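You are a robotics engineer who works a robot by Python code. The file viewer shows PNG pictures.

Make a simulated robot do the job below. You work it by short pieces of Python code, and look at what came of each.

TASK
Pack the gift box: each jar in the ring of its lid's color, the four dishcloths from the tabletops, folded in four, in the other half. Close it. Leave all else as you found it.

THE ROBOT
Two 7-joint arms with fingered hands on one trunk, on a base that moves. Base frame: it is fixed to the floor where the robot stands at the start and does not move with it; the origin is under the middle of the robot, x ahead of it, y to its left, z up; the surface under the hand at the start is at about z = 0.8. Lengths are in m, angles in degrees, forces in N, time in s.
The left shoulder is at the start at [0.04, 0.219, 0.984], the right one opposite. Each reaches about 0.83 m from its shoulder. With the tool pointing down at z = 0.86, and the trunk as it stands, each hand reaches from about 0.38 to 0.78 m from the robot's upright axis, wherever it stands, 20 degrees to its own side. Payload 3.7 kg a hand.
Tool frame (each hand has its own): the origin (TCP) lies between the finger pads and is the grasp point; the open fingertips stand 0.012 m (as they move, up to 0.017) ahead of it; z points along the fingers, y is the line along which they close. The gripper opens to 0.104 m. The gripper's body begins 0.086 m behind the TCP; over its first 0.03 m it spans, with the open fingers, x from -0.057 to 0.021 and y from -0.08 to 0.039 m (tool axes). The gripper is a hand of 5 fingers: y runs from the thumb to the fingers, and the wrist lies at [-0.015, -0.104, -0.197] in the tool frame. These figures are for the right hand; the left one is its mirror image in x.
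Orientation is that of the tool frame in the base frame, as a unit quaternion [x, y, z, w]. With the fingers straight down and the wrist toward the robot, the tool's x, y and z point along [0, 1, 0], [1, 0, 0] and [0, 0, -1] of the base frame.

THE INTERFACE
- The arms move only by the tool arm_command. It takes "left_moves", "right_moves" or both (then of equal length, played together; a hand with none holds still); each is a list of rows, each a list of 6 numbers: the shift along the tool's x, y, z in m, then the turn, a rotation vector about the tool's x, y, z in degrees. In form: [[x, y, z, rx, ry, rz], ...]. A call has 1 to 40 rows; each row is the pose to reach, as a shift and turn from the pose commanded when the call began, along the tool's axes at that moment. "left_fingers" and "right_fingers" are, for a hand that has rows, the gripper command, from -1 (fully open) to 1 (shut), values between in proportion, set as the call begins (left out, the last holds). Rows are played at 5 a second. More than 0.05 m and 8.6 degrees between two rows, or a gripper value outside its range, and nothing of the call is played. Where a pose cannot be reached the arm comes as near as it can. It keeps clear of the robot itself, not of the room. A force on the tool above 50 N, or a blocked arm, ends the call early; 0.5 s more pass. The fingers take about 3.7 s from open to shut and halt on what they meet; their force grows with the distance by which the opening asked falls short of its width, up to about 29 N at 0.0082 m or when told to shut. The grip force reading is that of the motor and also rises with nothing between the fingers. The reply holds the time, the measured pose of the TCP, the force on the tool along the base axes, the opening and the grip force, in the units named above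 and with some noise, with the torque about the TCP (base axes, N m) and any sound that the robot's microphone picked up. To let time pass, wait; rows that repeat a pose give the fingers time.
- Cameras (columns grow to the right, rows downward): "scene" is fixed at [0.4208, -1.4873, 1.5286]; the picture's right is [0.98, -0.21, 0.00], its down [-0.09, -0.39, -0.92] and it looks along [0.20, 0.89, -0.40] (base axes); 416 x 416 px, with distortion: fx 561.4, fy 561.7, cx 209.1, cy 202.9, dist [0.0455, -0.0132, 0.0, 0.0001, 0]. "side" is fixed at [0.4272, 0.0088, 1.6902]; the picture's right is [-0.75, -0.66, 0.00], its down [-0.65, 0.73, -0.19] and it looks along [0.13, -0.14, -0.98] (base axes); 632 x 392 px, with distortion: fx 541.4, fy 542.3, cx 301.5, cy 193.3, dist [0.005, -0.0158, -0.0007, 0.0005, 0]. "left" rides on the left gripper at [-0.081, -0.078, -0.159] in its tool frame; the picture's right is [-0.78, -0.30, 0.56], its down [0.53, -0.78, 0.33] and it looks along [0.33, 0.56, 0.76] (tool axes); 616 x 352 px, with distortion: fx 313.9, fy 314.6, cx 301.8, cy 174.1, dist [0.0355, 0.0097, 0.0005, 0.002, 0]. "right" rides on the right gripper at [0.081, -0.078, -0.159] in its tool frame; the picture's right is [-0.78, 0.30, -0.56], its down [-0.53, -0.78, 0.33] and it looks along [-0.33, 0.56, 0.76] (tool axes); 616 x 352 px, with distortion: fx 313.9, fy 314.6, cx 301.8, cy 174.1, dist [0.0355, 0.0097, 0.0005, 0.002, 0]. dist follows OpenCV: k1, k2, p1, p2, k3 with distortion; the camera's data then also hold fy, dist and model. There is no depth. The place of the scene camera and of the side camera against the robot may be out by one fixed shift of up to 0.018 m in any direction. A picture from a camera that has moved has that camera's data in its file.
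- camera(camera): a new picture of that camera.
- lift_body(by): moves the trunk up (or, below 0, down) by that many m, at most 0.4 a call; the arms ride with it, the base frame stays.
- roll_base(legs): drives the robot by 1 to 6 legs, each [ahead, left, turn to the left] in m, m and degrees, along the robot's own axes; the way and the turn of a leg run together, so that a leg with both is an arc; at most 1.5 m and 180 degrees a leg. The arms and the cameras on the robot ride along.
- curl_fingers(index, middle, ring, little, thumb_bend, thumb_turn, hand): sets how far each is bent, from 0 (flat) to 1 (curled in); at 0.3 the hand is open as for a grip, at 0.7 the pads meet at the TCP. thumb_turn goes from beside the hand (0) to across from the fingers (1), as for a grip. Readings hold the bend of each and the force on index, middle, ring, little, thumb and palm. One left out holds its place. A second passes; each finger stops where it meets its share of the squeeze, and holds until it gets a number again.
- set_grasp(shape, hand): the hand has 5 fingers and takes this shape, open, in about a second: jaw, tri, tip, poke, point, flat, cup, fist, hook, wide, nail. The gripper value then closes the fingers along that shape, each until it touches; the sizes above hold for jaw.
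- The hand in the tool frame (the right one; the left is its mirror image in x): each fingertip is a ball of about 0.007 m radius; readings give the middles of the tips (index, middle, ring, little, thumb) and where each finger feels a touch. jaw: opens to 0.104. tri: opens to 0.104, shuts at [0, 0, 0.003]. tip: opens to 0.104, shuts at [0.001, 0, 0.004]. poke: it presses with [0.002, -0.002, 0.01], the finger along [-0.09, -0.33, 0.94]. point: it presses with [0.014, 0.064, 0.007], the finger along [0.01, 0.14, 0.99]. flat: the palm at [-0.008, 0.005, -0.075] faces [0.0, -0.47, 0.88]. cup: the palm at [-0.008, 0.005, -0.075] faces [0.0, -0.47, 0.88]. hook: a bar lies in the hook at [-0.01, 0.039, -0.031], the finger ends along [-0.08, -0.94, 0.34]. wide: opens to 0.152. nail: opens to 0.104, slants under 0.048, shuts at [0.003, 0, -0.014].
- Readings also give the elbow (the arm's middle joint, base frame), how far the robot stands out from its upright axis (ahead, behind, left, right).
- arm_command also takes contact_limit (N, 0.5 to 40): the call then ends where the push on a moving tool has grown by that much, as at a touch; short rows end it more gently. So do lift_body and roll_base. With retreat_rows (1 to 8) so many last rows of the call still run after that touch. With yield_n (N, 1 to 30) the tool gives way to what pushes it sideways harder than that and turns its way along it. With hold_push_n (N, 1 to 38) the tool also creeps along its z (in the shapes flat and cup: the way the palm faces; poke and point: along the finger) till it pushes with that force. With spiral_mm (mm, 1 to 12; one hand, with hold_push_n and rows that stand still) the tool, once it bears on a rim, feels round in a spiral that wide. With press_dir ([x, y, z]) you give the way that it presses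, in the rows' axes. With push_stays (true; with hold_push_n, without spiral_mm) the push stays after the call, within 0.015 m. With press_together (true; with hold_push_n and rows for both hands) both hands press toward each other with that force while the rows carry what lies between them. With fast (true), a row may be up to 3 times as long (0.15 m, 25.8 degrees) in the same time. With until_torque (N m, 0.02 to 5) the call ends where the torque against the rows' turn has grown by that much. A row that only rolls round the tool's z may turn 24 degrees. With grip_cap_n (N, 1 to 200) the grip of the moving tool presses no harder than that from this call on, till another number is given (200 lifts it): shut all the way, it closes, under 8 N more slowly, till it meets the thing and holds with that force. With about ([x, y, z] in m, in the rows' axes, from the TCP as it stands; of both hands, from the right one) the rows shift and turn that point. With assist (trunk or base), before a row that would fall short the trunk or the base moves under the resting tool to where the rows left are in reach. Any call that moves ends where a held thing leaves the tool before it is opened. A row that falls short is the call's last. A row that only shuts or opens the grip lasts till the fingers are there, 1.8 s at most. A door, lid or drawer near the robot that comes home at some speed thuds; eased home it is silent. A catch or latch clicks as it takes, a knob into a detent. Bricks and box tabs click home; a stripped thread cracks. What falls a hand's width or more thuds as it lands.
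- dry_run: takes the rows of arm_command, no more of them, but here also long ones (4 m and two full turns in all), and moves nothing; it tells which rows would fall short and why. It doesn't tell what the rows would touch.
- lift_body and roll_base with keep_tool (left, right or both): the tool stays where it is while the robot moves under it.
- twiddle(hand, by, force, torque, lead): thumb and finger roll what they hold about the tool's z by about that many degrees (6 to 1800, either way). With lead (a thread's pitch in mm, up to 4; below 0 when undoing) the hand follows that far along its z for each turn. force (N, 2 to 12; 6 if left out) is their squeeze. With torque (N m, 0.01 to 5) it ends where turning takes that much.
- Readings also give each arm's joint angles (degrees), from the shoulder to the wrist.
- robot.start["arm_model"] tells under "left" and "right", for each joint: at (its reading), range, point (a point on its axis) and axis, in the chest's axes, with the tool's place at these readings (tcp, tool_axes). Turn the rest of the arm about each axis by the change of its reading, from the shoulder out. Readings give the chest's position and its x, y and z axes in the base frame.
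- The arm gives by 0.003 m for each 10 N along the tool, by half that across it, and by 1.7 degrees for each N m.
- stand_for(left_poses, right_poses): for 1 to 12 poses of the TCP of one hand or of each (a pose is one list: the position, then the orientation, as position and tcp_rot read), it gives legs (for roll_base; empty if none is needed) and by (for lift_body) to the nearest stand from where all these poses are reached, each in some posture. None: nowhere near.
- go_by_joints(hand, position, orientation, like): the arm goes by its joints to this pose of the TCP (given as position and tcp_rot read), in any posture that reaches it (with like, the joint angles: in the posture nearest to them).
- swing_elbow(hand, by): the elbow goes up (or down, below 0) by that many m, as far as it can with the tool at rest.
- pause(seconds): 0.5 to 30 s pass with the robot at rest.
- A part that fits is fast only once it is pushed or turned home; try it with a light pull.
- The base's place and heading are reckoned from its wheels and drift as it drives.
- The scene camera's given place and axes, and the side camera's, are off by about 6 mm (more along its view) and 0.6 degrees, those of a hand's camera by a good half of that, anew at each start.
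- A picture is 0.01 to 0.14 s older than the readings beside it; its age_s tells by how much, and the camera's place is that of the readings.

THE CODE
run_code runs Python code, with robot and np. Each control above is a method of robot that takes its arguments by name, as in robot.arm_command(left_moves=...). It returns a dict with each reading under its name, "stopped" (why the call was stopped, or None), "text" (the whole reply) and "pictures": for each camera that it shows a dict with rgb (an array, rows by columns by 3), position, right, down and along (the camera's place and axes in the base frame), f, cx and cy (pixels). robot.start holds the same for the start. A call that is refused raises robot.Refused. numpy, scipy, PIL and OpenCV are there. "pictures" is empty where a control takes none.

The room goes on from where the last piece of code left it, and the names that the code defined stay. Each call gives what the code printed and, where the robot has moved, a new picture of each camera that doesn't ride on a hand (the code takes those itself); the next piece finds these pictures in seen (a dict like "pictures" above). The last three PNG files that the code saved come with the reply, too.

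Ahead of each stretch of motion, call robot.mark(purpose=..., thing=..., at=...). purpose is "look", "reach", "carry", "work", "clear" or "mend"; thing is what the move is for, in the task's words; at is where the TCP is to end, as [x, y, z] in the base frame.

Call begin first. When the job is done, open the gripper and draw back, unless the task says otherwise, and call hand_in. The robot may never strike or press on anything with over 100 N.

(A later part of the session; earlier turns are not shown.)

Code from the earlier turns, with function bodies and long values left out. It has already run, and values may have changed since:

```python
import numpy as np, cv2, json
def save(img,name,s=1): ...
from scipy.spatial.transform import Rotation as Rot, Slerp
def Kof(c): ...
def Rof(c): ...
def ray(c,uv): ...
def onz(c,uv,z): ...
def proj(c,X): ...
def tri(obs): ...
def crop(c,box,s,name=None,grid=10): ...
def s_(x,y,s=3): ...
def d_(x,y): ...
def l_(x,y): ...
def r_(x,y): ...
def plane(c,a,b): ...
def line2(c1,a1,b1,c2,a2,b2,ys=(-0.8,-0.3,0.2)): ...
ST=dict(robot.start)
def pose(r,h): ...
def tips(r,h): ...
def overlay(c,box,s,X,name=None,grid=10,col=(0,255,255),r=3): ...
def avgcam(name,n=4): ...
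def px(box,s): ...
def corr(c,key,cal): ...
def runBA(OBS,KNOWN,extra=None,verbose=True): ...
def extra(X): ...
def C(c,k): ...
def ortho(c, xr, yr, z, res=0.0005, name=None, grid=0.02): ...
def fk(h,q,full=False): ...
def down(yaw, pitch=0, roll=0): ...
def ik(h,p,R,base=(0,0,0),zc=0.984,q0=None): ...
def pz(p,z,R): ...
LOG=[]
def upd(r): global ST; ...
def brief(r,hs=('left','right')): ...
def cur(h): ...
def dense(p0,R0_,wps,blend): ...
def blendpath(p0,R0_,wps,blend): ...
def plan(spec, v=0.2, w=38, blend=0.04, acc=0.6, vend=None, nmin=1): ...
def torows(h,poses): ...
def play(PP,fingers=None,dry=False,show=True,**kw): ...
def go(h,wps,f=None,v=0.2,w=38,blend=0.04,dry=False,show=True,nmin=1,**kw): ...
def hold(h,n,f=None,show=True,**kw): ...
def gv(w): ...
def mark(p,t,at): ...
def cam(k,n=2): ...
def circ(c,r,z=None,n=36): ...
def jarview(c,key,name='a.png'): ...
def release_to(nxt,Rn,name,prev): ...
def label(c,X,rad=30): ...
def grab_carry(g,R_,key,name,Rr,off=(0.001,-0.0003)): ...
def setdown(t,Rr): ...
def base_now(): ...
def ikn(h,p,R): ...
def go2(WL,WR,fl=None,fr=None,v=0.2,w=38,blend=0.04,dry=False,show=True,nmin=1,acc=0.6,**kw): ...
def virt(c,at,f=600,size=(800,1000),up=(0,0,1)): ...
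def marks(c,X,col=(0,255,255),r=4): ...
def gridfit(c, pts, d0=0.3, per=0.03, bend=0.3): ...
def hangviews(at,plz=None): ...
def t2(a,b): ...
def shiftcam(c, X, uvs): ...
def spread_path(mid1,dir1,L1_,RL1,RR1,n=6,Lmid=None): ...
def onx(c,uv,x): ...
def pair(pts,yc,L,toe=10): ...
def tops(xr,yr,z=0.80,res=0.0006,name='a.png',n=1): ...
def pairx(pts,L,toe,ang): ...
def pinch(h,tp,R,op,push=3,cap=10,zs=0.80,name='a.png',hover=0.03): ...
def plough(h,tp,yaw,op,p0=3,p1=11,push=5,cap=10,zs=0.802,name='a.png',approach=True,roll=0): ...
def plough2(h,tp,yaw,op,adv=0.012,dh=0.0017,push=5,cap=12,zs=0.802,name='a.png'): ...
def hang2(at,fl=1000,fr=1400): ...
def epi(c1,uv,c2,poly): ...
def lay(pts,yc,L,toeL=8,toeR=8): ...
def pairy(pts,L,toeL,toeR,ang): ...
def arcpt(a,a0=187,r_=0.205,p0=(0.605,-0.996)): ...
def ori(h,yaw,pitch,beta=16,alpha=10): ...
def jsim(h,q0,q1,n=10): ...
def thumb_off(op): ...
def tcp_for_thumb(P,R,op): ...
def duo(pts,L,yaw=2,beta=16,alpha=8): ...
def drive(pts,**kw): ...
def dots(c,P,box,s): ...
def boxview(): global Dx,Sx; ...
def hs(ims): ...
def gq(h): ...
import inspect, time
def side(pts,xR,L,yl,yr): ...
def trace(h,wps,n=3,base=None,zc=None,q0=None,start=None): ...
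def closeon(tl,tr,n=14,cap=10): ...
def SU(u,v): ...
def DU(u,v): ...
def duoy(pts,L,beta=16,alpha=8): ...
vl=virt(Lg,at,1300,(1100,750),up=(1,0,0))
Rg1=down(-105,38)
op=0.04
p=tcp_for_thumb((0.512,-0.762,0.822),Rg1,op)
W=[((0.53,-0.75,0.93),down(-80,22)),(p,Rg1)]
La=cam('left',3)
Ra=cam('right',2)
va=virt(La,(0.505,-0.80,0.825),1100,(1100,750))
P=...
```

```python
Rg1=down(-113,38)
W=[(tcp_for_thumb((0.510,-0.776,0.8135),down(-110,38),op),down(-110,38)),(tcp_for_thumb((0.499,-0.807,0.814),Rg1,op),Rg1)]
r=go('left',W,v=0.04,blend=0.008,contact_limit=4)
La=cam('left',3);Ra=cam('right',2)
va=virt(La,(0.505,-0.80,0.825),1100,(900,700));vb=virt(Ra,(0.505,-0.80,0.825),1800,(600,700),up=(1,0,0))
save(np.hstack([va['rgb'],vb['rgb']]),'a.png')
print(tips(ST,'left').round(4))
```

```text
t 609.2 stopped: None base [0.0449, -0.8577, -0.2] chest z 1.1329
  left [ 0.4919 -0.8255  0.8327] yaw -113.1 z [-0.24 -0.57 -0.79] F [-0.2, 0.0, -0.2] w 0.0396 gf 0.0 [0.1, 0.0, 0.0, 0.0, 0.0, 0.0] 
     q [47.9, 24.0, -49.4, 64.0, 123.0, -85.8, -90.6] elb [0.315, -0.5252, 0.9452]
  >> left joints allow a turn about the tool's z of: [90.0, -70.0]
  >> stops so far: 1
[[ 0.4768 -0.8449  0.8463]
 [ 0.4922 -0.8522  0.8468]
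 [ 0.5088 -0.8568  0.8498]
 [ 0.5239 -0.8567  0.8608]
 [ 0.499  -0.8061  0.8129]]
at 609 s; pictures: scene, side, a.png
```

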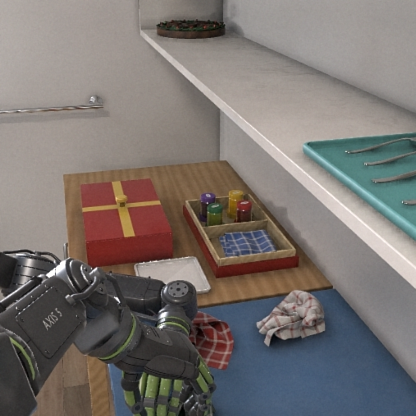

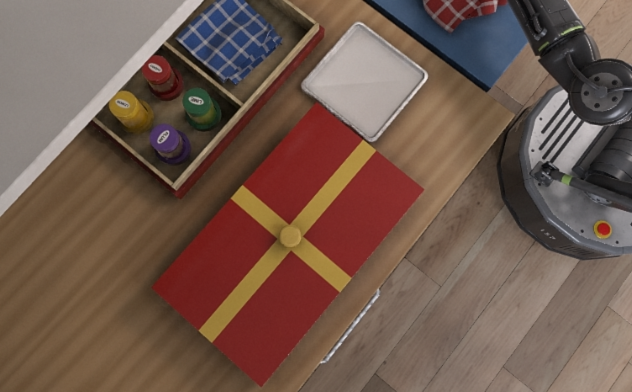

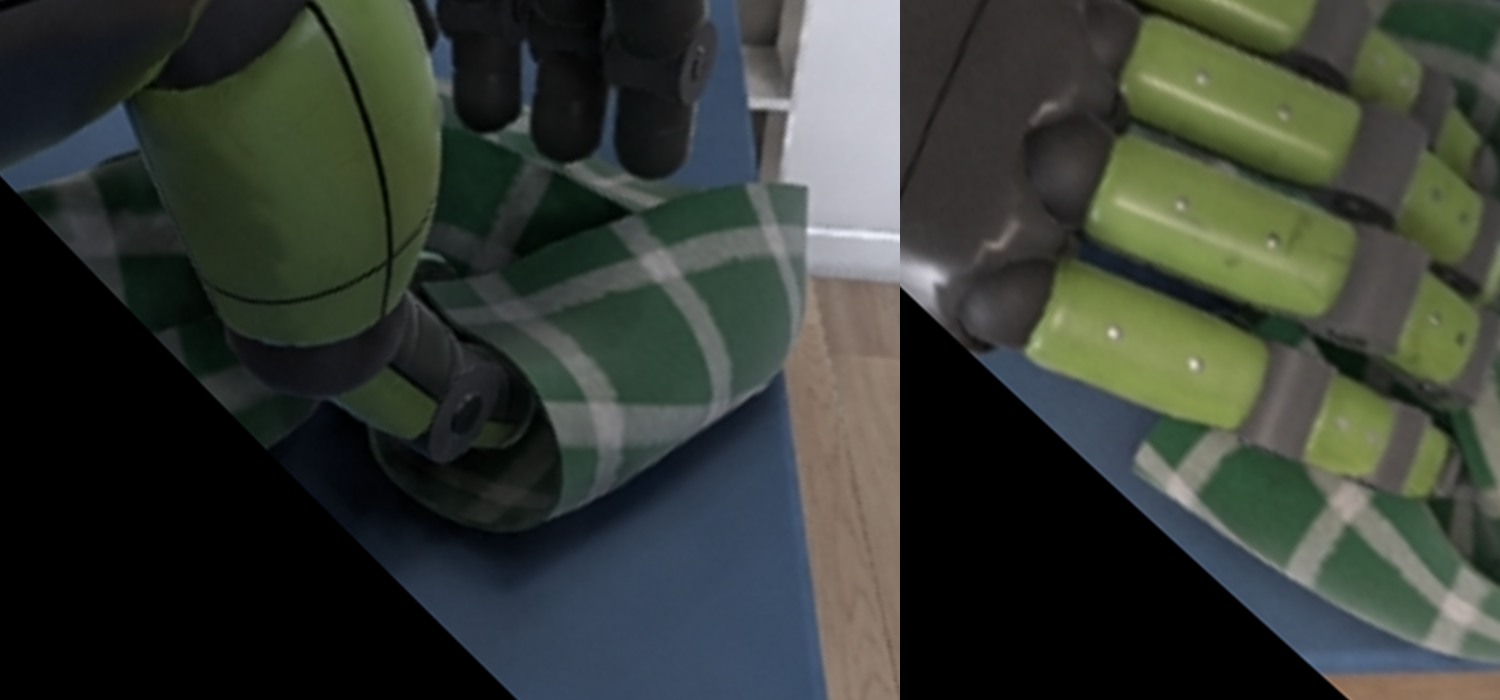

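```python
def close1(h,t,R,n=10,cap=8):
    p0,_=cur(h);p1=tcp_for_thumb(t,R,0.002)
    return play({h:[(p0+(p1-p0)*min(1,(i+1)/(n-2)),R) for i in range(n)]},{h:1},False,True,grip_cap_n=cap)
mark('reach','green dishcloth',[0.497,-0.814,0.826])
r=close1('left',(0.499,-0.808,0.820),Rg1,10,8)
print(gq('left'))
La=cam('left',3)
va=virt(La,(0.505,-0.80,0.825),1100,(900,700))
save(va['rgb'],'a.png')
```

```text
t 611.7 stopped: None base [0.0449, -0.8577, -0.2] chest z 1.1329
  left [ 0.4969 -0.8129  0.8269] yaw -113.1 z [-0.24 -0.57 -0.79] F [-0.1, 0.1, -0.1] w 0.0 gf 8.2 [0.1, 0.0, 0.0, 0.0, 0.0, 0.0] 
     q [48.1, 24.2, -48.9, 61.1, 123.1, -87.9, -92.6] elb [0.3149, -0.5238, 0.946]
  >> left joints allow a turn about the tool's z of: [80.0, -70.0]
  >> stops so far: 1
{'dy': 0.0117, 'splay': 0.0173, 'di': 0.0146, 'dm': 0.0147, 'gf': 8.2}
at 612 s; pictures: scene, side, a.png
```

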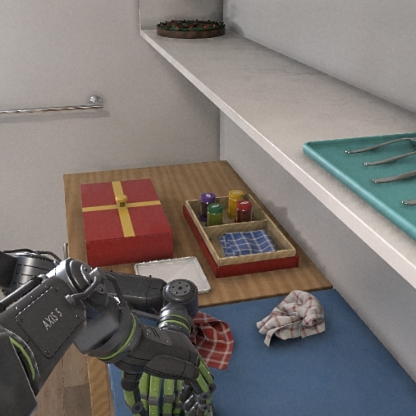

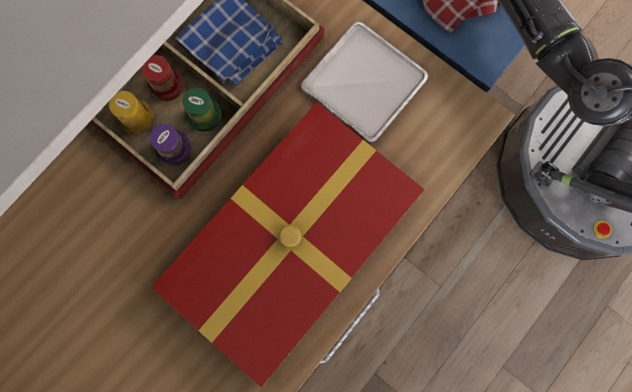

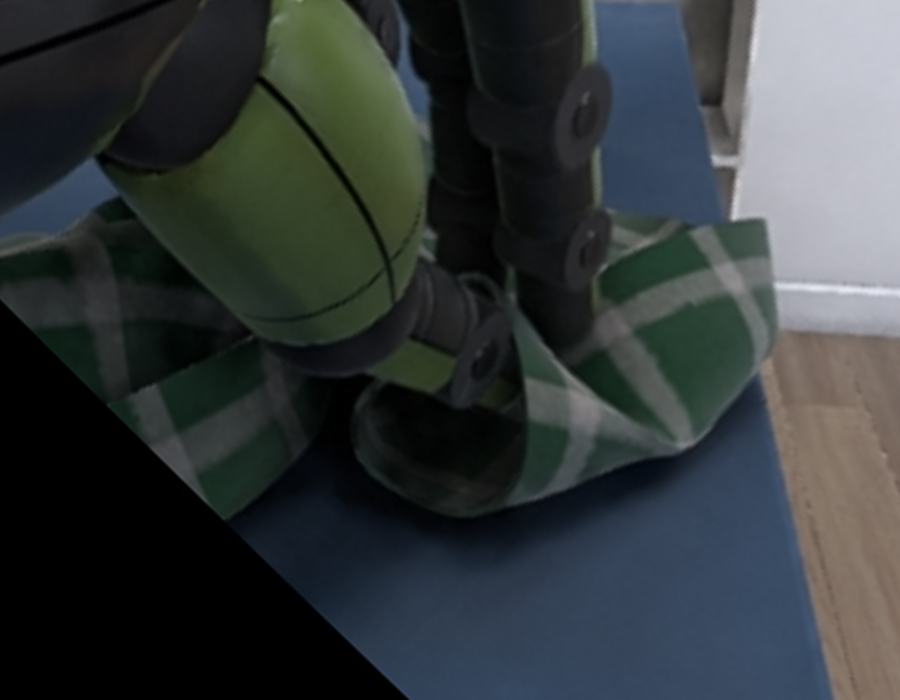

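```python
def shake(h,head,dip=10,roll=0):
    a,d=np.radians([head,dip]);z=np.array([np.cos(a)*np.cos(d),np.sin(a)*np.cos(d),-np.sin(d)])
    y=np.array([np.sin(a),-np.cos(a),0])*(1 if h=='right' else -1)
    return Rot.from_matrix(np.array([np.cross(y,z),y,z]).T)*Rot.from_euler('z',roll,degrees=True)
WL=[((0.505,-0.815,0.90),down(-105,30)),((0.545,-0.83,1.06),down(-65,15)),((0.57,-0.82,1.215),down(-20,4))]
p0,R0_r=cur('right');R1_=shake('right',70,14);sl=Slerp([0,1],Rot.concatenate([R0_r,R1_]))
WR=[((0.497,-0.99,1.0),sl(0.15)),((0.50,-1.0,1.0),sl(0.55)),((0.51,-0.975,1.0),R1_)]
trace('left',WL,4);trace('right',WR,4)
go2(WL,WR,dry=True)
```

```text
left [ 0.505 -0.815  0.9  ] [ 53.  31. -49.  79. 118. -77. -72.] 0 [ 0.32 -0.49  0.97]
left [ 0.545 -0.83   1.06 ] [ 76.  35. -54. 101.  87. -68.  -4.] 0 [ 0.35 -0.47  1.08]
left [ 0.57  -0.82   1.215] [107.  20. -61.  83.  73. -96.  41.] 0 [ 0.38 -0.55  1.23]
right [ 0.497 -0.99   1.   ] [ 125.   51. -120.  126.   69.  -53.   82.] 0 [ 0.26 -1.31  1.25]
right [ 0.5 -1.   1. ] [ 112.   69. -117.  131.   49.  -34.  105.] 0 [ 0.2  -1.37  1.17]
right [ 0.51  -0.975  1.   ] [ 65.  71. -85. 132. -11. -30. 169.] 0 [ 0.19 -1.37  1.08]
16 every row is in reach
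left fingertips at the last pose, as now bent (base frame): [[0.571, -0.828, 1.21], [0.577, -0.81, 1.211], [0.579, -0.792, 1.215], [0.585, -0.78, 1.227], [0.563, -0.815, 1.21]]
right fingertips at the last pose, as now bent (base frame): [[0.54, -0.981, 1.005], [0.54, -0.985, 0.988], [0.537, -0.993, 0.973], [0.534, -1.007, 0.962], [0.484, -0.963, 0.999]]
at 612 s; pictures: scene, side
```

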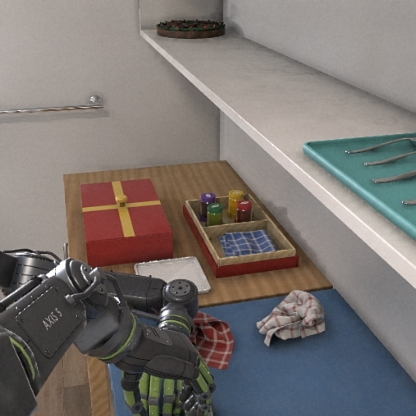

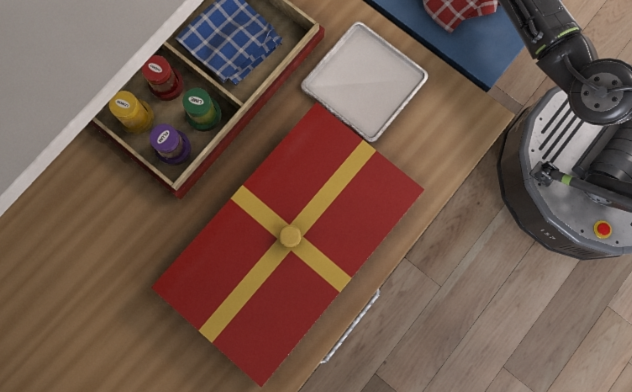

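```python
mark('carry','green dishcloth',[0.57,-0.82,1.215])
r=go2(WL,WR,v=0.15,fr=gv(0.035))
time.sleep(2.5)
print(gq('left'))
vl,vr=hang2((0.57,-0.82,1.02),700,650)
S=cam('scene',2);save(crop(S,(110,100,290,416),3,None,20),'b.png')
print([ (l['time_s'],l['right_joint angles']) for l in LOG if 478<l.get('time_s',0)<543])
```

```text
t 616.1 stopped: None base [0.0449, -0.8577, -0.2] chest z 1.1332
  left [ 0.5703 -0.8199  1.215 ] yaw -20.1 z [ 0.07 -0.03 -1.  ] F [-0.2, -3.5, -2.0] w 0.0 gf 8.4 [0.0, 0.0, 0.0, 0.1, 0.1, 0.0] 
     q [109.3, 21.8, -64.8, 84.1, 76.2, -93.7, 41.4] elb [0.368, -0.539, 1.241]
  right [ 0.5097 -0.9755  1.0002] yaw -20.0 z [ 0.33  0.91 -0.24] F [0.0, 0.0, 0.1] w 0.0347 gf 0.1 [0.1, 0.1, 0.0, 0.1, 0.1, 0.0] 
     q [66.6, 70.8, -87.0, 132.8, -11.6, -30.4, 169.6] elb [0.1951, -1.37, 1.086]
  >> left joints allow a turn about the tool's z of: [90.0, -100.0]
  >> right joints allow a turn about the tool's z of: [160.0, -30.0]
  >> stops so far: 1
{'dy': 0.01, 'splay': 0.0182, 'di': 0.0131, 'dm': 0.0141, 'gf': 8.4}
[(478.8, [72.5, 49.8, -83.3, 102.9, 93.1, -10.7, 62.9]), (482.9, [46.8, 38.0, -47.6, 130.2, 16.1, -52.4, 130.6]), (484.9, [49.7, 29.7, -49.9, 122.6, 14.0, -53.1, 128.6]), (486.4, [49.2, 29.5, -49.8, 124.2, 13.3, -54.5, 128.9]), (488.2, [55.8, 39.2, -60.0, 111.5, 35.3, -30.3, 113.5]), (491.9, [56.4, 38.9, -60.0, 111.5, 35.7, -31.2, 113.4]), (493.8, [63.7, 49.8, -75.4, 106.9, 54.2, -10.5, 99.6]), (503.5, [63.5, 49.8, -75.3, 107.0, 54.1, -10.6, 99.6]), (515.6, [104.3, 36.4, -129.7, 97.0, 51.9, 32.0, 122.7]), (524.3, [30.3, 26.6, -44.6, 120.4, 21.8, -36.4, 105.9]), (530.9, [16.3, 11.1, -39.3, 120.3, -2.4, -38.5, 109.3]), (534.9, [16.4, 11.1, -39.3, 120.3, -2.4, -38.5, 109.3]), (542.4, [107.9, 12.8, -82.2, 105.9, 51.5, -115.1, 98.7])]
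at 620 s; pictures: scene, side, a.png, b.png
```

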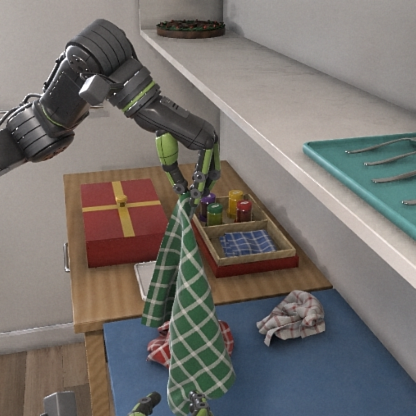

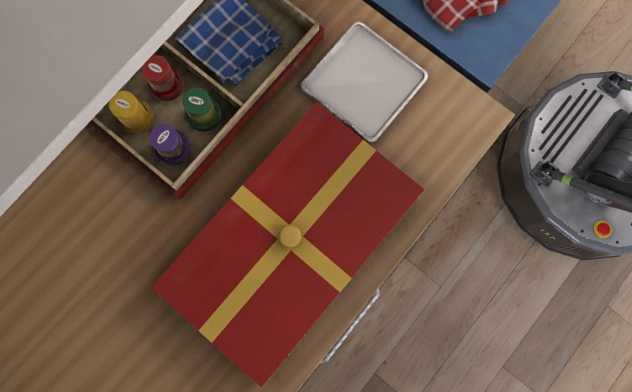

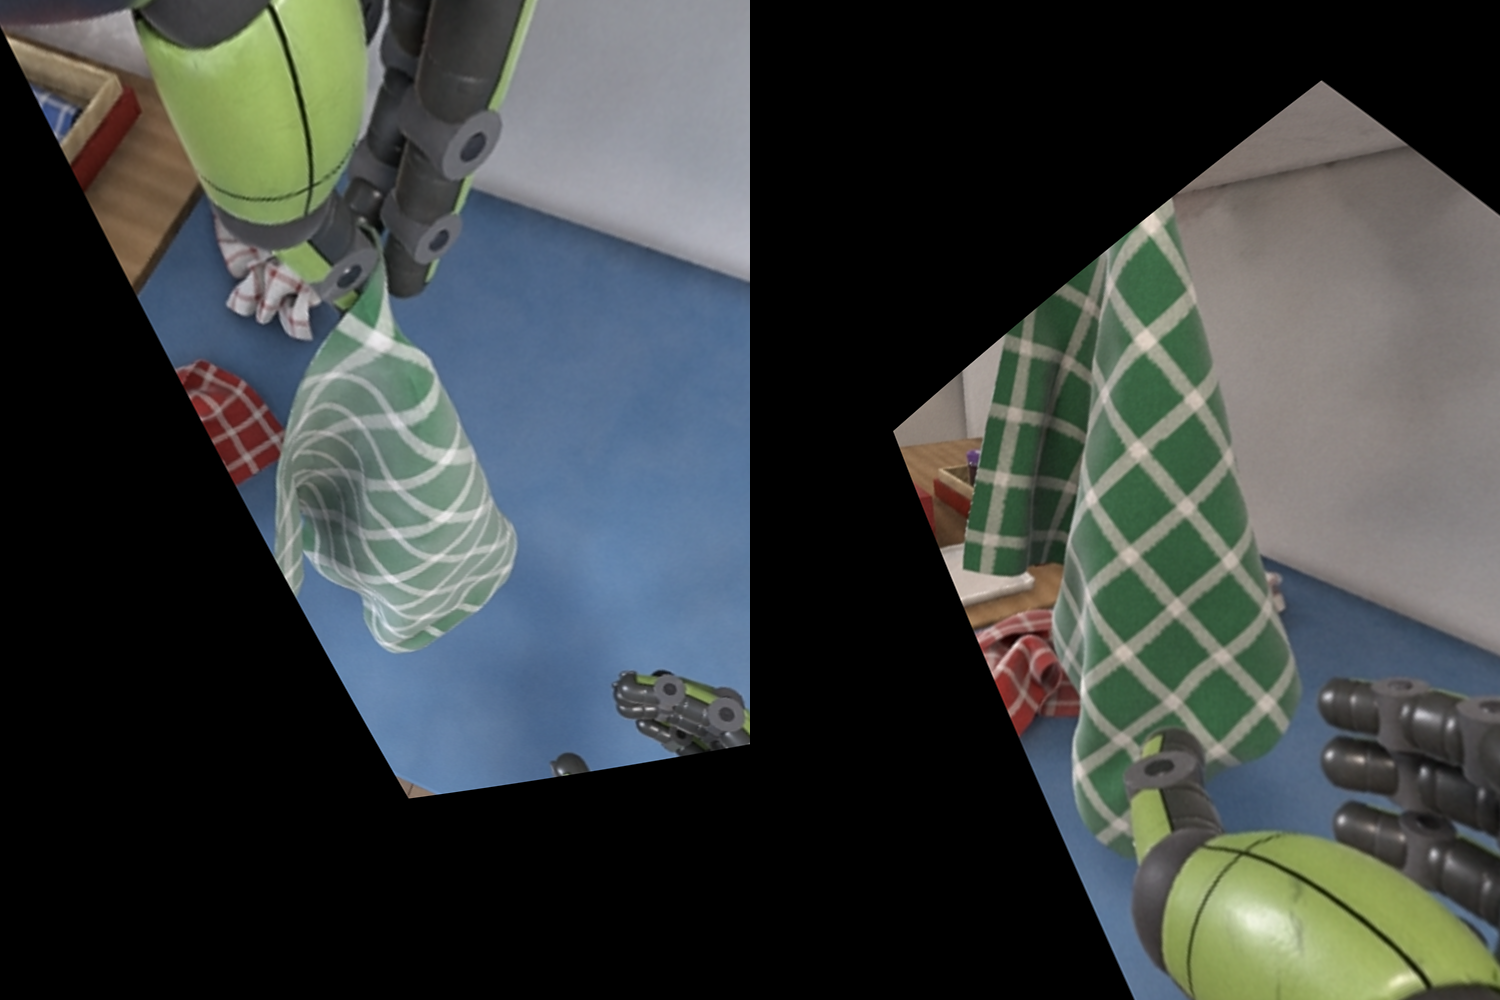

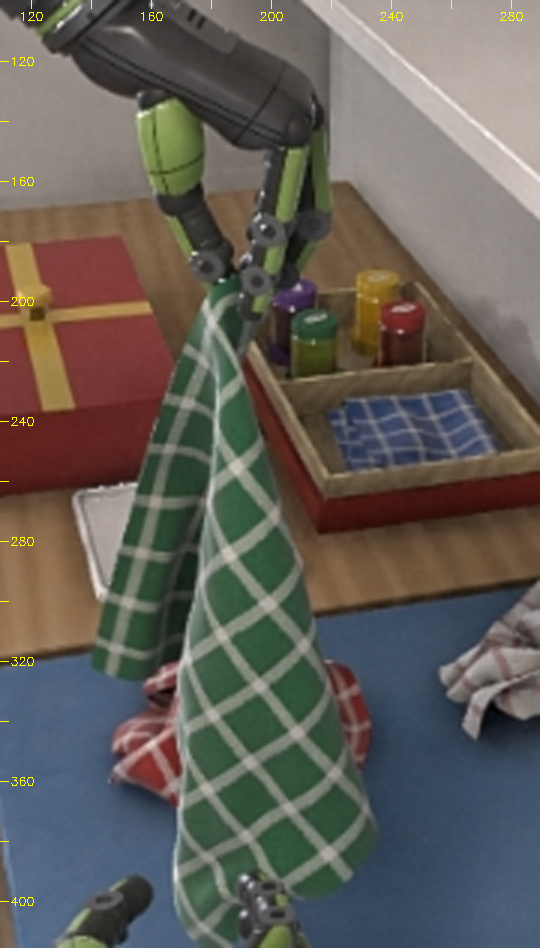

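```python
T=tips(ST,'right');Tl=tips(ST,'left')
print(proj(S,T).round(1),proj(S,Tl).round(1))
save(np.hstack([crop(S,(125,380,215,416),8,None,10)]),'a.png')
save(np.hstack([crop(S,(130,170,220,340),6,None,10),cv2.resize(vr['rgb'][180:690,180:480],None,fx=2,fy=2,interpolation=cv2.INTER_CUBIC)]),'b.png')
```

```text
[[198.8 417.9]
 [198.8 431.6]
 [197.9 445.9]
 [198.5 464.5]
 [158.4 419.4]] [[201.3 210.5]
 [202.9 204. ]
 [201.5 196.7]
 [204.6 184.7]
 [194.6 207.3]]
at 620 s; pictures: a.png, b.png
```

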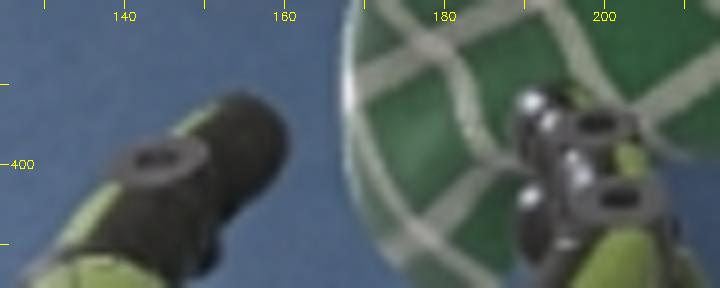

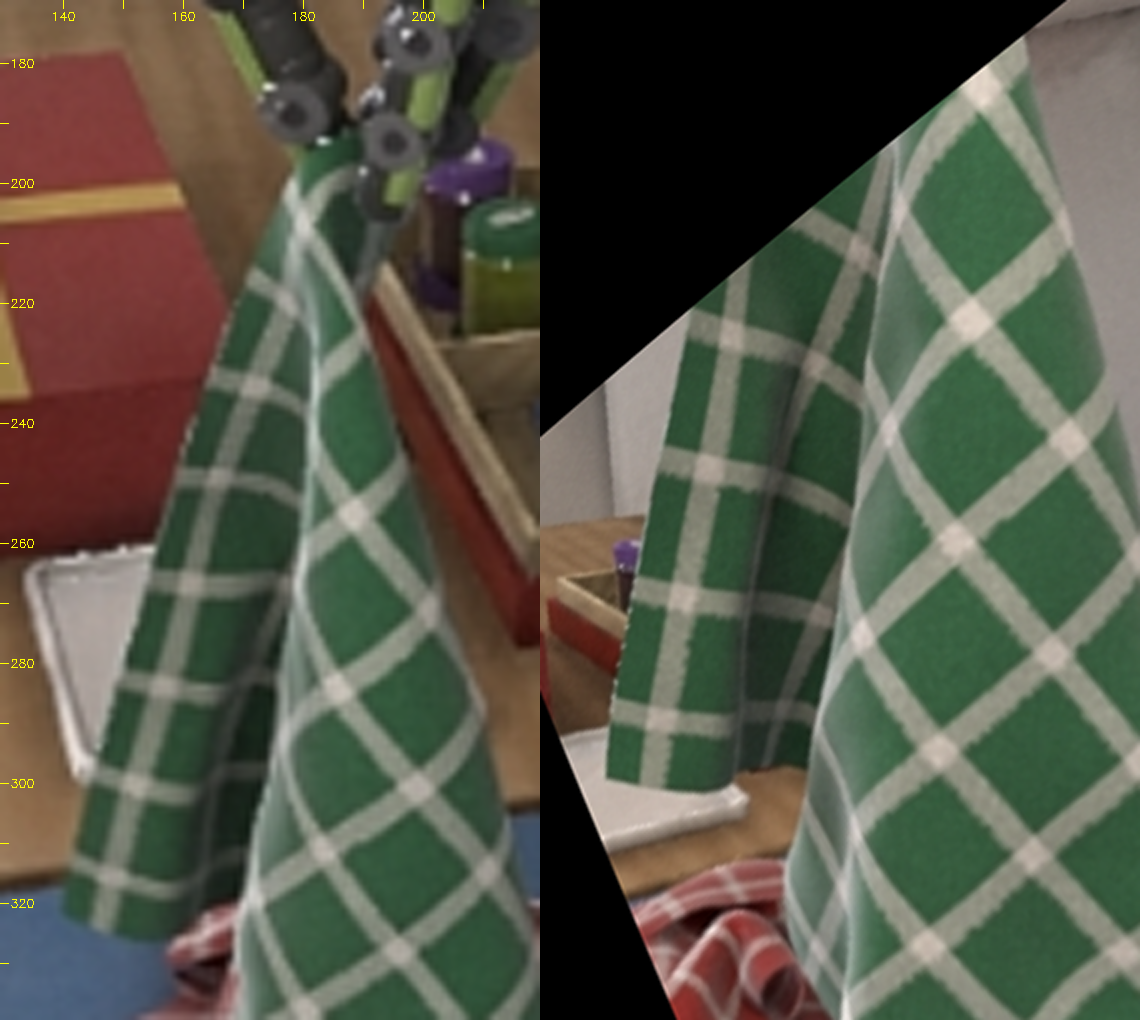

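```python
Ss=shiftcam(S,np.array([T[4],T[0],T[1],Tl[0]]),[(154,397.5),(194.5,394),(194.5,407.5),(194,201.5)])
def B1_(u,v): return (130+u/6-.5,170+v/6-.5)
def B2_(u,v): return (180+(u-540)/2,180+v/2)
P={'G3':((62,912),(607,777)),'x9':((113,878),(660,720)),'x8':((136,788),(684,602)),'x7':((166,686),(708,470)),'x6':((191,582),(733,336)),'e9':((72,862),(613,712)),'e8':((98,772),(634,590)),'b1':((103,930),(653,787)),'b2':((190,938),(735,790)),'c1':((340,688),(958,541)),'c2':((323,850),(939,751))}
for k,(u1,u2) in P.items():
    X,e=tri([(Ss,B1_(*u1)),(vr,B2_(*u2))]);print(k,X.round(4),e[0],np.linalg.norm(X-cur('left')[0]).round(3), proj(vl,X).round(0))
```

```text
shift [ 0.001  -0.0269 -0.0085]
G3 [ 0.4884 -0.8019  0.9983] 0.0028 0.232 [[281. 637.]]
x9 [ 0.5007 -0.8072  1.011 ] 0.0021 0.216 [[298. 615.]]
x8 [ 0.5073 -0.8097  1.0387] 0.0019 0.187 [[303. 594.]]
x7 [ 0.5155 -0.8095  1.0675] 0.0013 0.158 [[304. 563.]]
x6 [ 0.5227 -0.8104  1.0964] 0.0013 0.128 [[307. 530.]]
e9 [ 0.4915 -0.8015  1.0133] 0.0024 0.217 [[279. 626.]]
e8 [ 0.4985 -0.8035  1.0411] 0.0015 0.189 [[282. 605.]]
b1 [ 0.4976 -0.8073  0.9953] 0.0025 0.232 [[299. 626.]]
b2 [ 0.5193 -0.8065  0.9887] 0.0022 0.232 [[316. 590.]]
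c1 [ 0.5625 -0.8259  1.0578] 0.0138 0.158 [[380. 492.]]
c2 [ 0.5553 -0.8291  1.0103] 0.0156 0.205 [[380. 537.]]
at 620 s; pictures: none, as the robot has not moved
```

```python
WL=[((0.585,-0.80,1.215),down(55,4))]
Rh=shake('right',55,15)
WR=[((0.515,-0.915,1.03),Rh)]
trace('left',WL,6);trace('right',WR+[((0.559,-0.854,1.011),Rh)],4)
go2(WL,WR,dry=True)
```

```text
left [ 0.585 -0.8    1.215] [ 130.   -0. -105.   56.   90. -112.   98.] 0 [ 0.33 -0.66  1.33]
right [ 0.515 -0.915  1.03 ] [ 71.  49. -86. 139.  -4. -73. 165.] 0 [ 0.29 -1.31  1.06]
right [ 0.559 -0.854  1.011] [ 70.  35. -87. 125.  -5. -73. 165.] 0 [ 0.34 -1.25  1.04]
12 every row is in reach
left fingertips at the last pose, as now bent (base frame): [[0.594, -0.8, 1.21], [0.578, -0.79, 1.211], [0.561, -0.784, 1.215], [0.551, -0.774, 1.227], [0.58, -0.804, 1.211]]
right fingertips at the last pose, as now bent (base frame): [[0.539, -0.925, 1.035], [0.537, -0.929, 1.018], [0.532, -0.936, 1.003], [0.525, -0.95, 0.992], [0.497, -0.899, 1.029]]
at 620 s; pictures: scene, side
```

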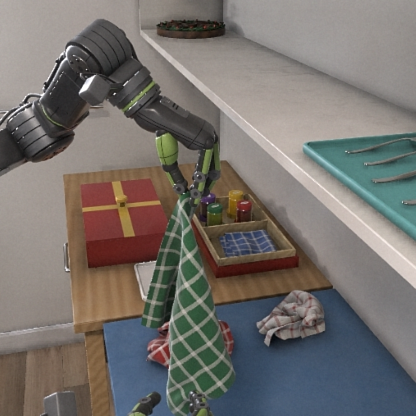

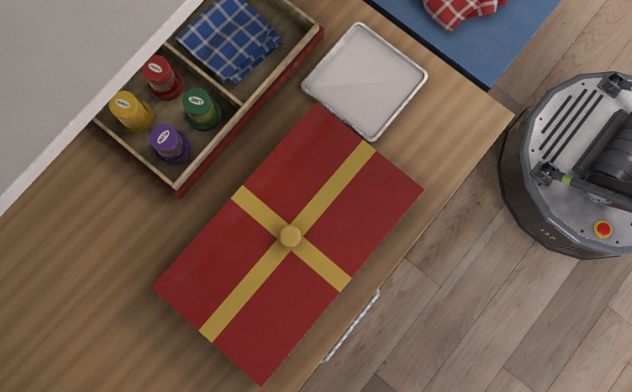

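```python
mark('reach','green dishcloth',[0.515,-0.915,1.03])
r=go2(WL,WR,v=0.1,w=32)
time.sleep(3)
print(gq('left'))
vl,vr=hang2((0.555,-0.86,1.02),1000,900)
S=cam('scene',2);save(crop(S,(130,250,260,416),6,None,10),'b.png')
```

```text
t 623.4 stopped: None base [0.0449, -0.8577, -0.2] chest z 1.1331
  left [ 0.5846 -0.799   1.2152] yaw 54.8 z [ 0.04  0.06 -1.  ] F [0.5, -5.9, -3.7] w 0.0 gf 7.9 [0.1, 0.1, 0.0, 0.0, 0.0, 0.1] 
     q [131.1, 0.1, -105.7, 57.2, 90.8, -111.4, 98.5] elb [0.3279, -0.6581, 1.338]
  right [ 0.5156 -0.9157  1.0301] yaw -35.1 z [ 0.55  0.79 -0.26] F [0.0, -0.2, 0.2] w 0.0347 gf 0.1 [0.1, 0.0, 0.0, 0.0, 0.1, 0.0] 
     q [57.3, 47.7, -71.7, 139.4, -2.7, -72.3, 154.7] elb [0.2771, -1.3001, 1.0159]
  >> left joints allow a turn about the tool's z of: [160.0, -20.0]
  >> right joints allow a turn about the tool's z of: [80.0, -210.0]
  >> stops so far: 1
{'dy': 0.01, 'splay': 0.0182, 'di': 0.0131, 'dm': 0.0141, 'gf': 7.9}
at 625 s; pictures: scene, side, a.png, b.png
```

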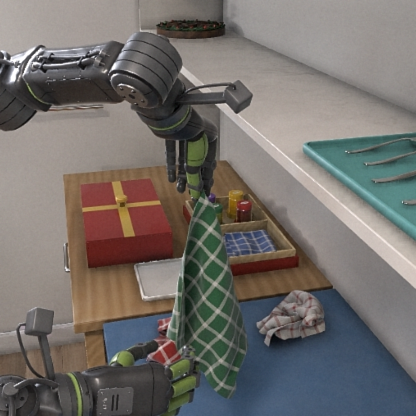

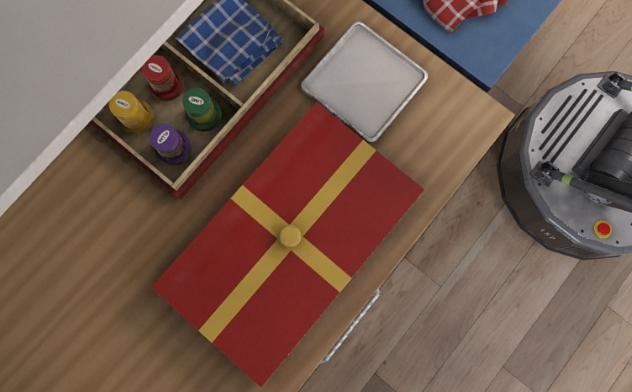

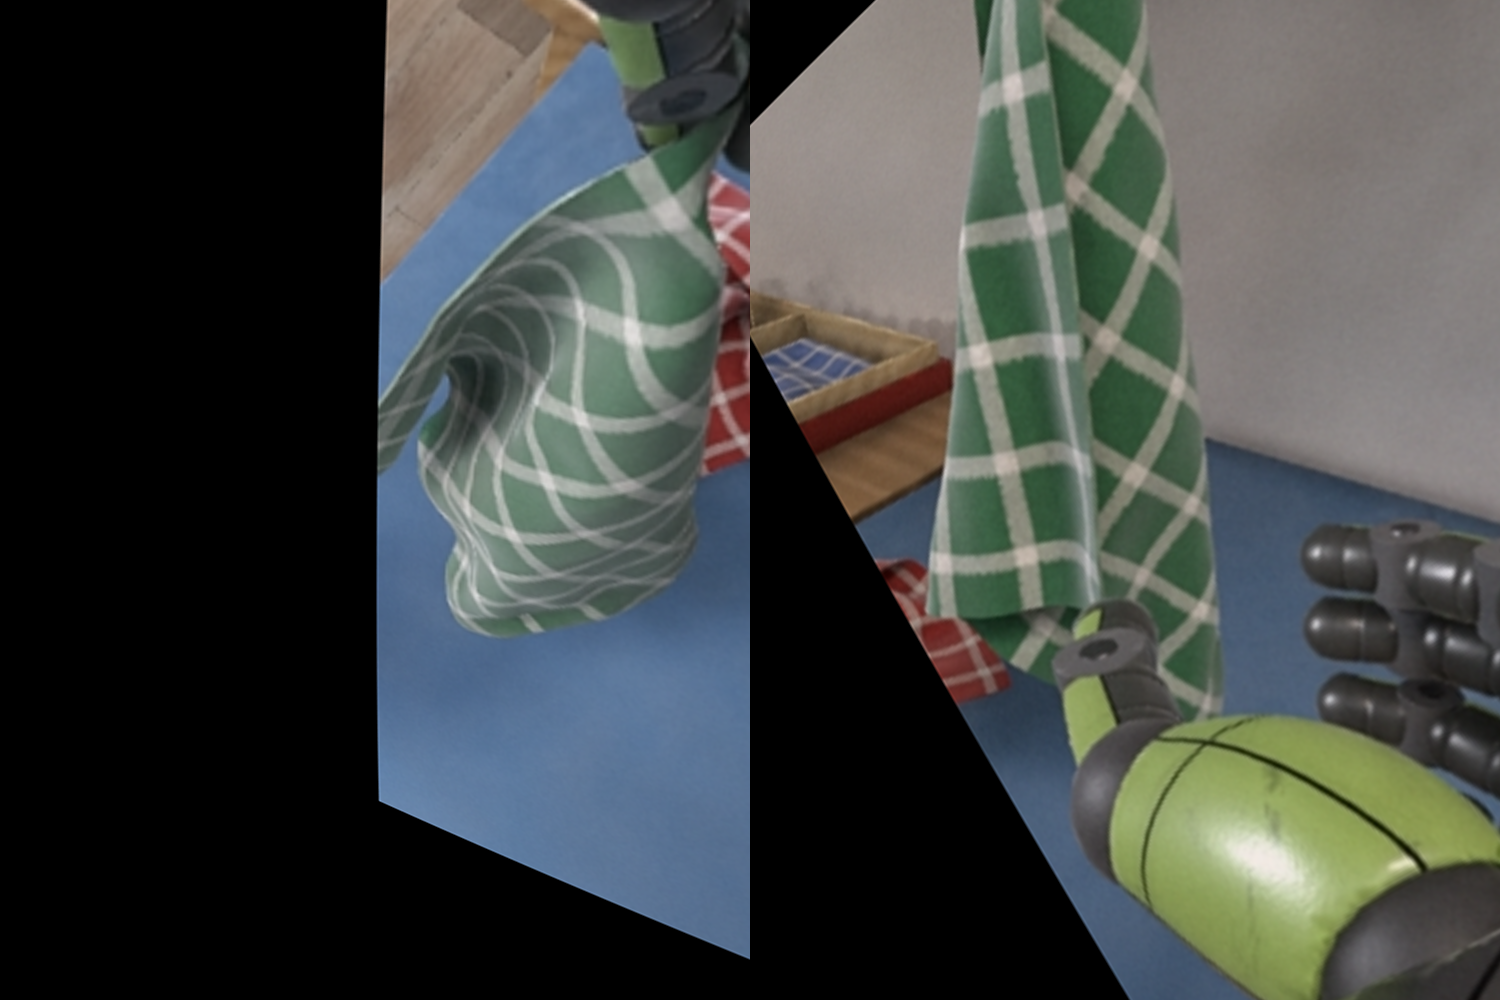

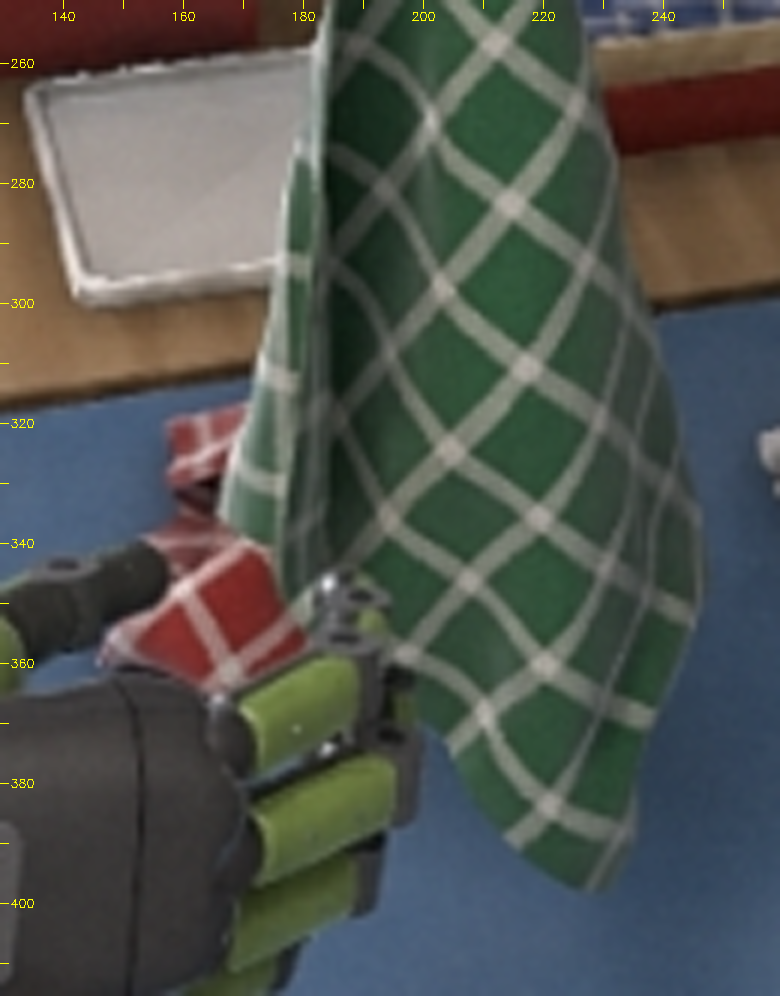

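```python
S=cam('scene',5);T=tips(ST,'right')
Rx=cam('right',3);vr=virt(Rx,(0.55,-0.86,1.035),1600,(750,1000))
save(np.hstack([crop(S,(140,280,200,363),12,None,10)[:996],vr['rgb'][:996]]),'b.png')
Ss=dict(S);Ss['position']=S['position']+np.array([0.001,-0.0269,-0.0085])
print(proj(Ss,T).round(1),Rx['position'])
```

```text
[[188.4 349.7]
 [187.5 362.5]
 [185.1 375.2]
 [182.2 391.1]
 [154.2 345.3]] [ 0.3777 -0.9806  1.1488]
at 625 s; pictures: b.png
```

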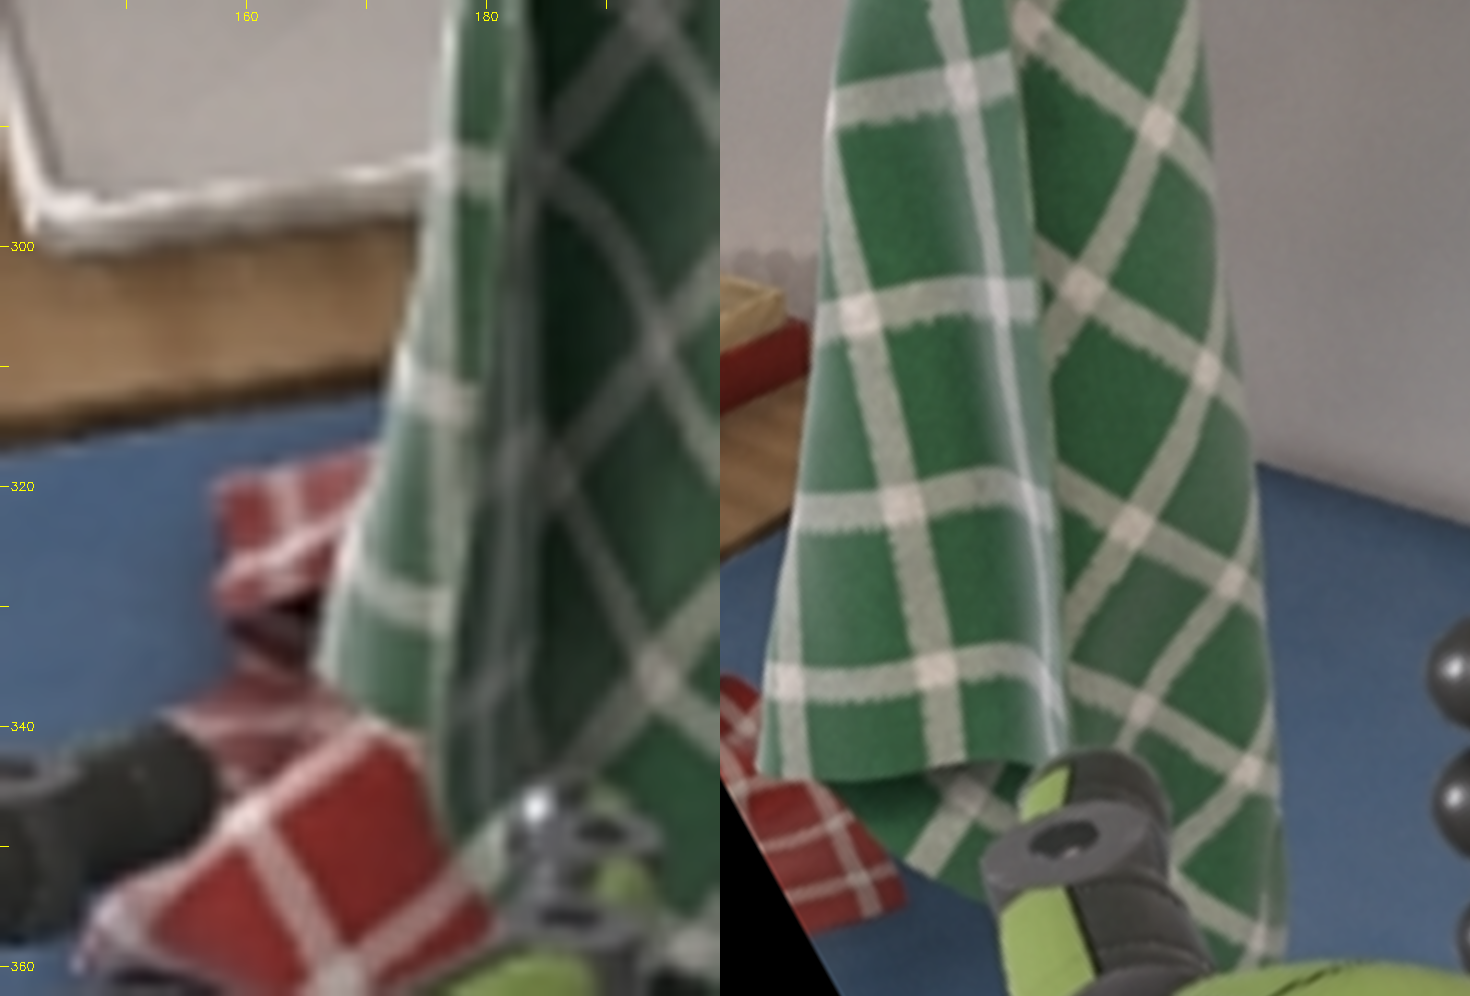

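```python
P={'e9':((177,341),(1066,715)),'x9':((180.5,337),(1040,665)),'e8':((179,321),(1056,510)),'x8':((182,318.5),(1020,485)),'2_9':((176,330.5),(937,675)),'2_8':((177,313),(902,505)),'3_9':((168.5,327.5),(790,682)),'G3':((176.3,350),(1072,790)),'k1':((194,336),(1133,525)),'k2':((185.5,319),(1082,290))}
for k,(u1,u2) in P.items():
    X,e=tri([(Ss,u1),(vr,(u2[0]-720,u2[1]))]);print(k,X.round(4),e[0],np.linalg.norm(X-cur('left')[0]).round(3), proj(vl,X).round(0))
# rigid prediction
pl0=np.array([0.5703,-0.8199,1.215]);Rz=Rot.from_euler('z',74.9,degrees=True)
for k,X in dict(G3=(0.4884,-0.8019,0.9983),x9=(0.5007,-0.8072,1.011),x8=(0.5073,-0.8097,1.0387),e9=(0.4915,-0.8015,1.0133),b2=(0.5193,-0.8065,0.9887)).items():
    Y=cur('left')[0]+Rz.apply(np.array(X)-pl0);print(k,Y.round(4),proj(Ss,Y).round(1),(proj(vr,Y)+[720,0]).round(0))
```

```text
e9 [ 0.5328 -0.8672  1.0076] 0.0011 0.224 [[316. 485.]]
x9 [ 0.5396 -0.8579  1.0078] 0.0022 0.22 [[346. 477.]]
e8 [ 0.537  -0.8631  1.0387] 0.0014 0.193 [[328. 463.]]
x8 [ 0.543  -0.8525  1.0358] 0.0024 0.191 [[361. 452.]]
2_9 [ 0.5358 -0.8392  1.0033] 0.0001 0.221 [[370. 436.]]
2_8 [ 0.5393 -0.8313  1.0292] 0.0008 0.194 [[391. 405.]]
3_9 [ 0.5285 -0.8139  0.9939] 0.0018 0.229 [[395. 383.]]
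G3 [ 0.5313 -0.8695  0.9947] 0.0018 0.237 [[311. 495.]]
k1 [ 0.5579 -0.8658  1.0201] 0.0084 0.207 [[371. 518.]]
k2 [ 0.5429 -0.871   1.0609] 0.0131 0.175 [[323. 476.]]
G3 [ 0.5463 -0.8744  0.9983] [[187.5 347.3]] [[1158.  744.]]
x9 [ 0.5546 -0.8639  1.011 ] [[191.7 334.7]] [[1132.  629.]]
x8 [ 0.5587 -0.8582  1.0387] [[193.4 315.9]] [[1118.  453.]]
e9 [ 0.5467 -0.8713  1.0133] [[187.2 337.3]] [[1144.  655.]]
b2 [ 0.5588 -0.8457  0.9887] [[192.3 339.2]] [[1056.  695.]]
at 625 s; pictures: none, as the robot has not moved
```

```python
Rh=shake('right',62,14);pg=np.array([0.538,-0.855,1.015])
op=0.032
X=np.array([pg+Rh.apply(o) for o in ([0,-(op/2+0.008),0.003],[0.006,op/2+0.007,0.003],[-0.011,op/2+0.007,0.004],[-0.028,op/2+0.008,0],[0,0,0])])
print(X.round(3))
im=vl['rgb'].copy()
for u in proj(vl,X): cv2.circle(im,tuple(int(a) for a in u),18,(255,0,255),1)
save(im[100:700,200:750],'a.png',1.5)
for k,uv in dict(k1=(1133,525),k2=(1082,290),k3=(1205,372),k4=(1235,580),k5=(1142,705)).items():
    for us in [(194,336),(185.5,319),(204.5,325),(207.5,346.5),(203,298),(217,311),(219,336),(197,358),(193,281)]:
        X_,e=tri([(Ss,us),(vr,(uv[0]-720,uv[1]))])
        if e[0]<0.003: print(k,us,X_.round(3),e[0])
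trace('right',[(pg,Rh)],3)
```

```text
[[ 0.518 -0.841  1.014]
 [ 0.56  -0.862  1.02 ]
 [ 0.559 -0.865  1.003]
 [ 0.556 -0.872  0.988]
 [ 0.538 -0.855  1.015]]
k1 (204.5, 325) [ 0.577 -0.85   1.014] 0.0006
k2 (203, 298) [ 0.577 -0.839  1.055] 0.0007
k3 (217, 311) [ 0.595 -0.852  1.037] 0.0002
k4 (194, 336) [ 0.555 -0.883  1.025] 0.0017
k4 (219, 336) [ 0.596 -0.859  0.997] 0.0
k5 (207.5, 346.5) [ 0.581 -0.849  0.974] 0.0004
right [ 0.538 -0.855  1.015] [ 58.  39. -75. 129.  -4. -63. 154.] 0 [ 0.31 -1.26  1.  ]
at 625 s; pictures: a.png
```

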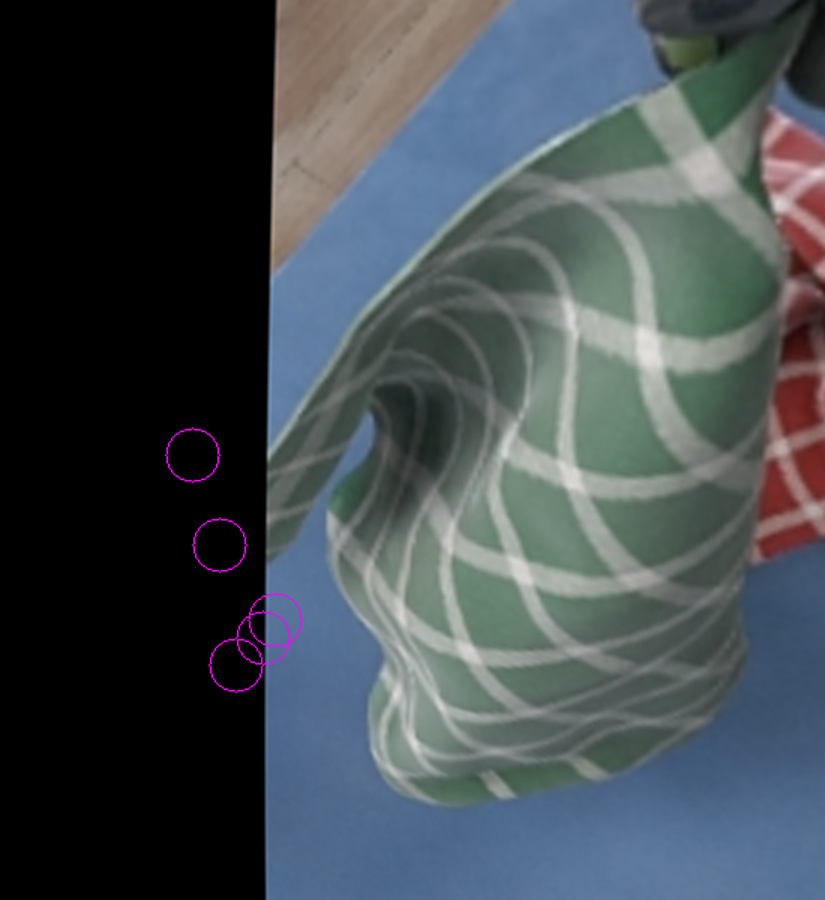

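```python
mark('reach','green dishcloth',pg.round(3).tolist())
r=go('right',[(pg-Rh.apply([0,0,0.04]),Rh),(pg,Rh)],f=gv(op),v=0.06,blend=0.015)
Rx=cam('right',2);vr=virt(Rx,pg,1400,(750,900));S=cam('scene',2)
save(np.hstack([crop(S,(140,280,215,370),10,None,10),vr['rgb']]),'b.png')
```

```text
t 626.2 stopped: None base [0.0449, -0.8577, -0.2] chest z 1.133
  right [ 0.5387 -0.8559  1.0145] yaw -28.2 z [ 0.46  0.86 -0.24] F [-0.6, -0.4, 0.0] w 0.0337 gf 0.0 [0.1, 0.0, 0.0, 0.0, 0.0, 0.0] 
     q [54.8, 38.4, -70.9, 129.1, -4.2, -63.2, 150.2] elb [0.2988, -1.2601, 0.989]
  >> right joints allow a turn about the tool's z of: [90.0, -70.0]
  >> stops so far: 1
at 627 s; pictures: scene, side, b.png
```

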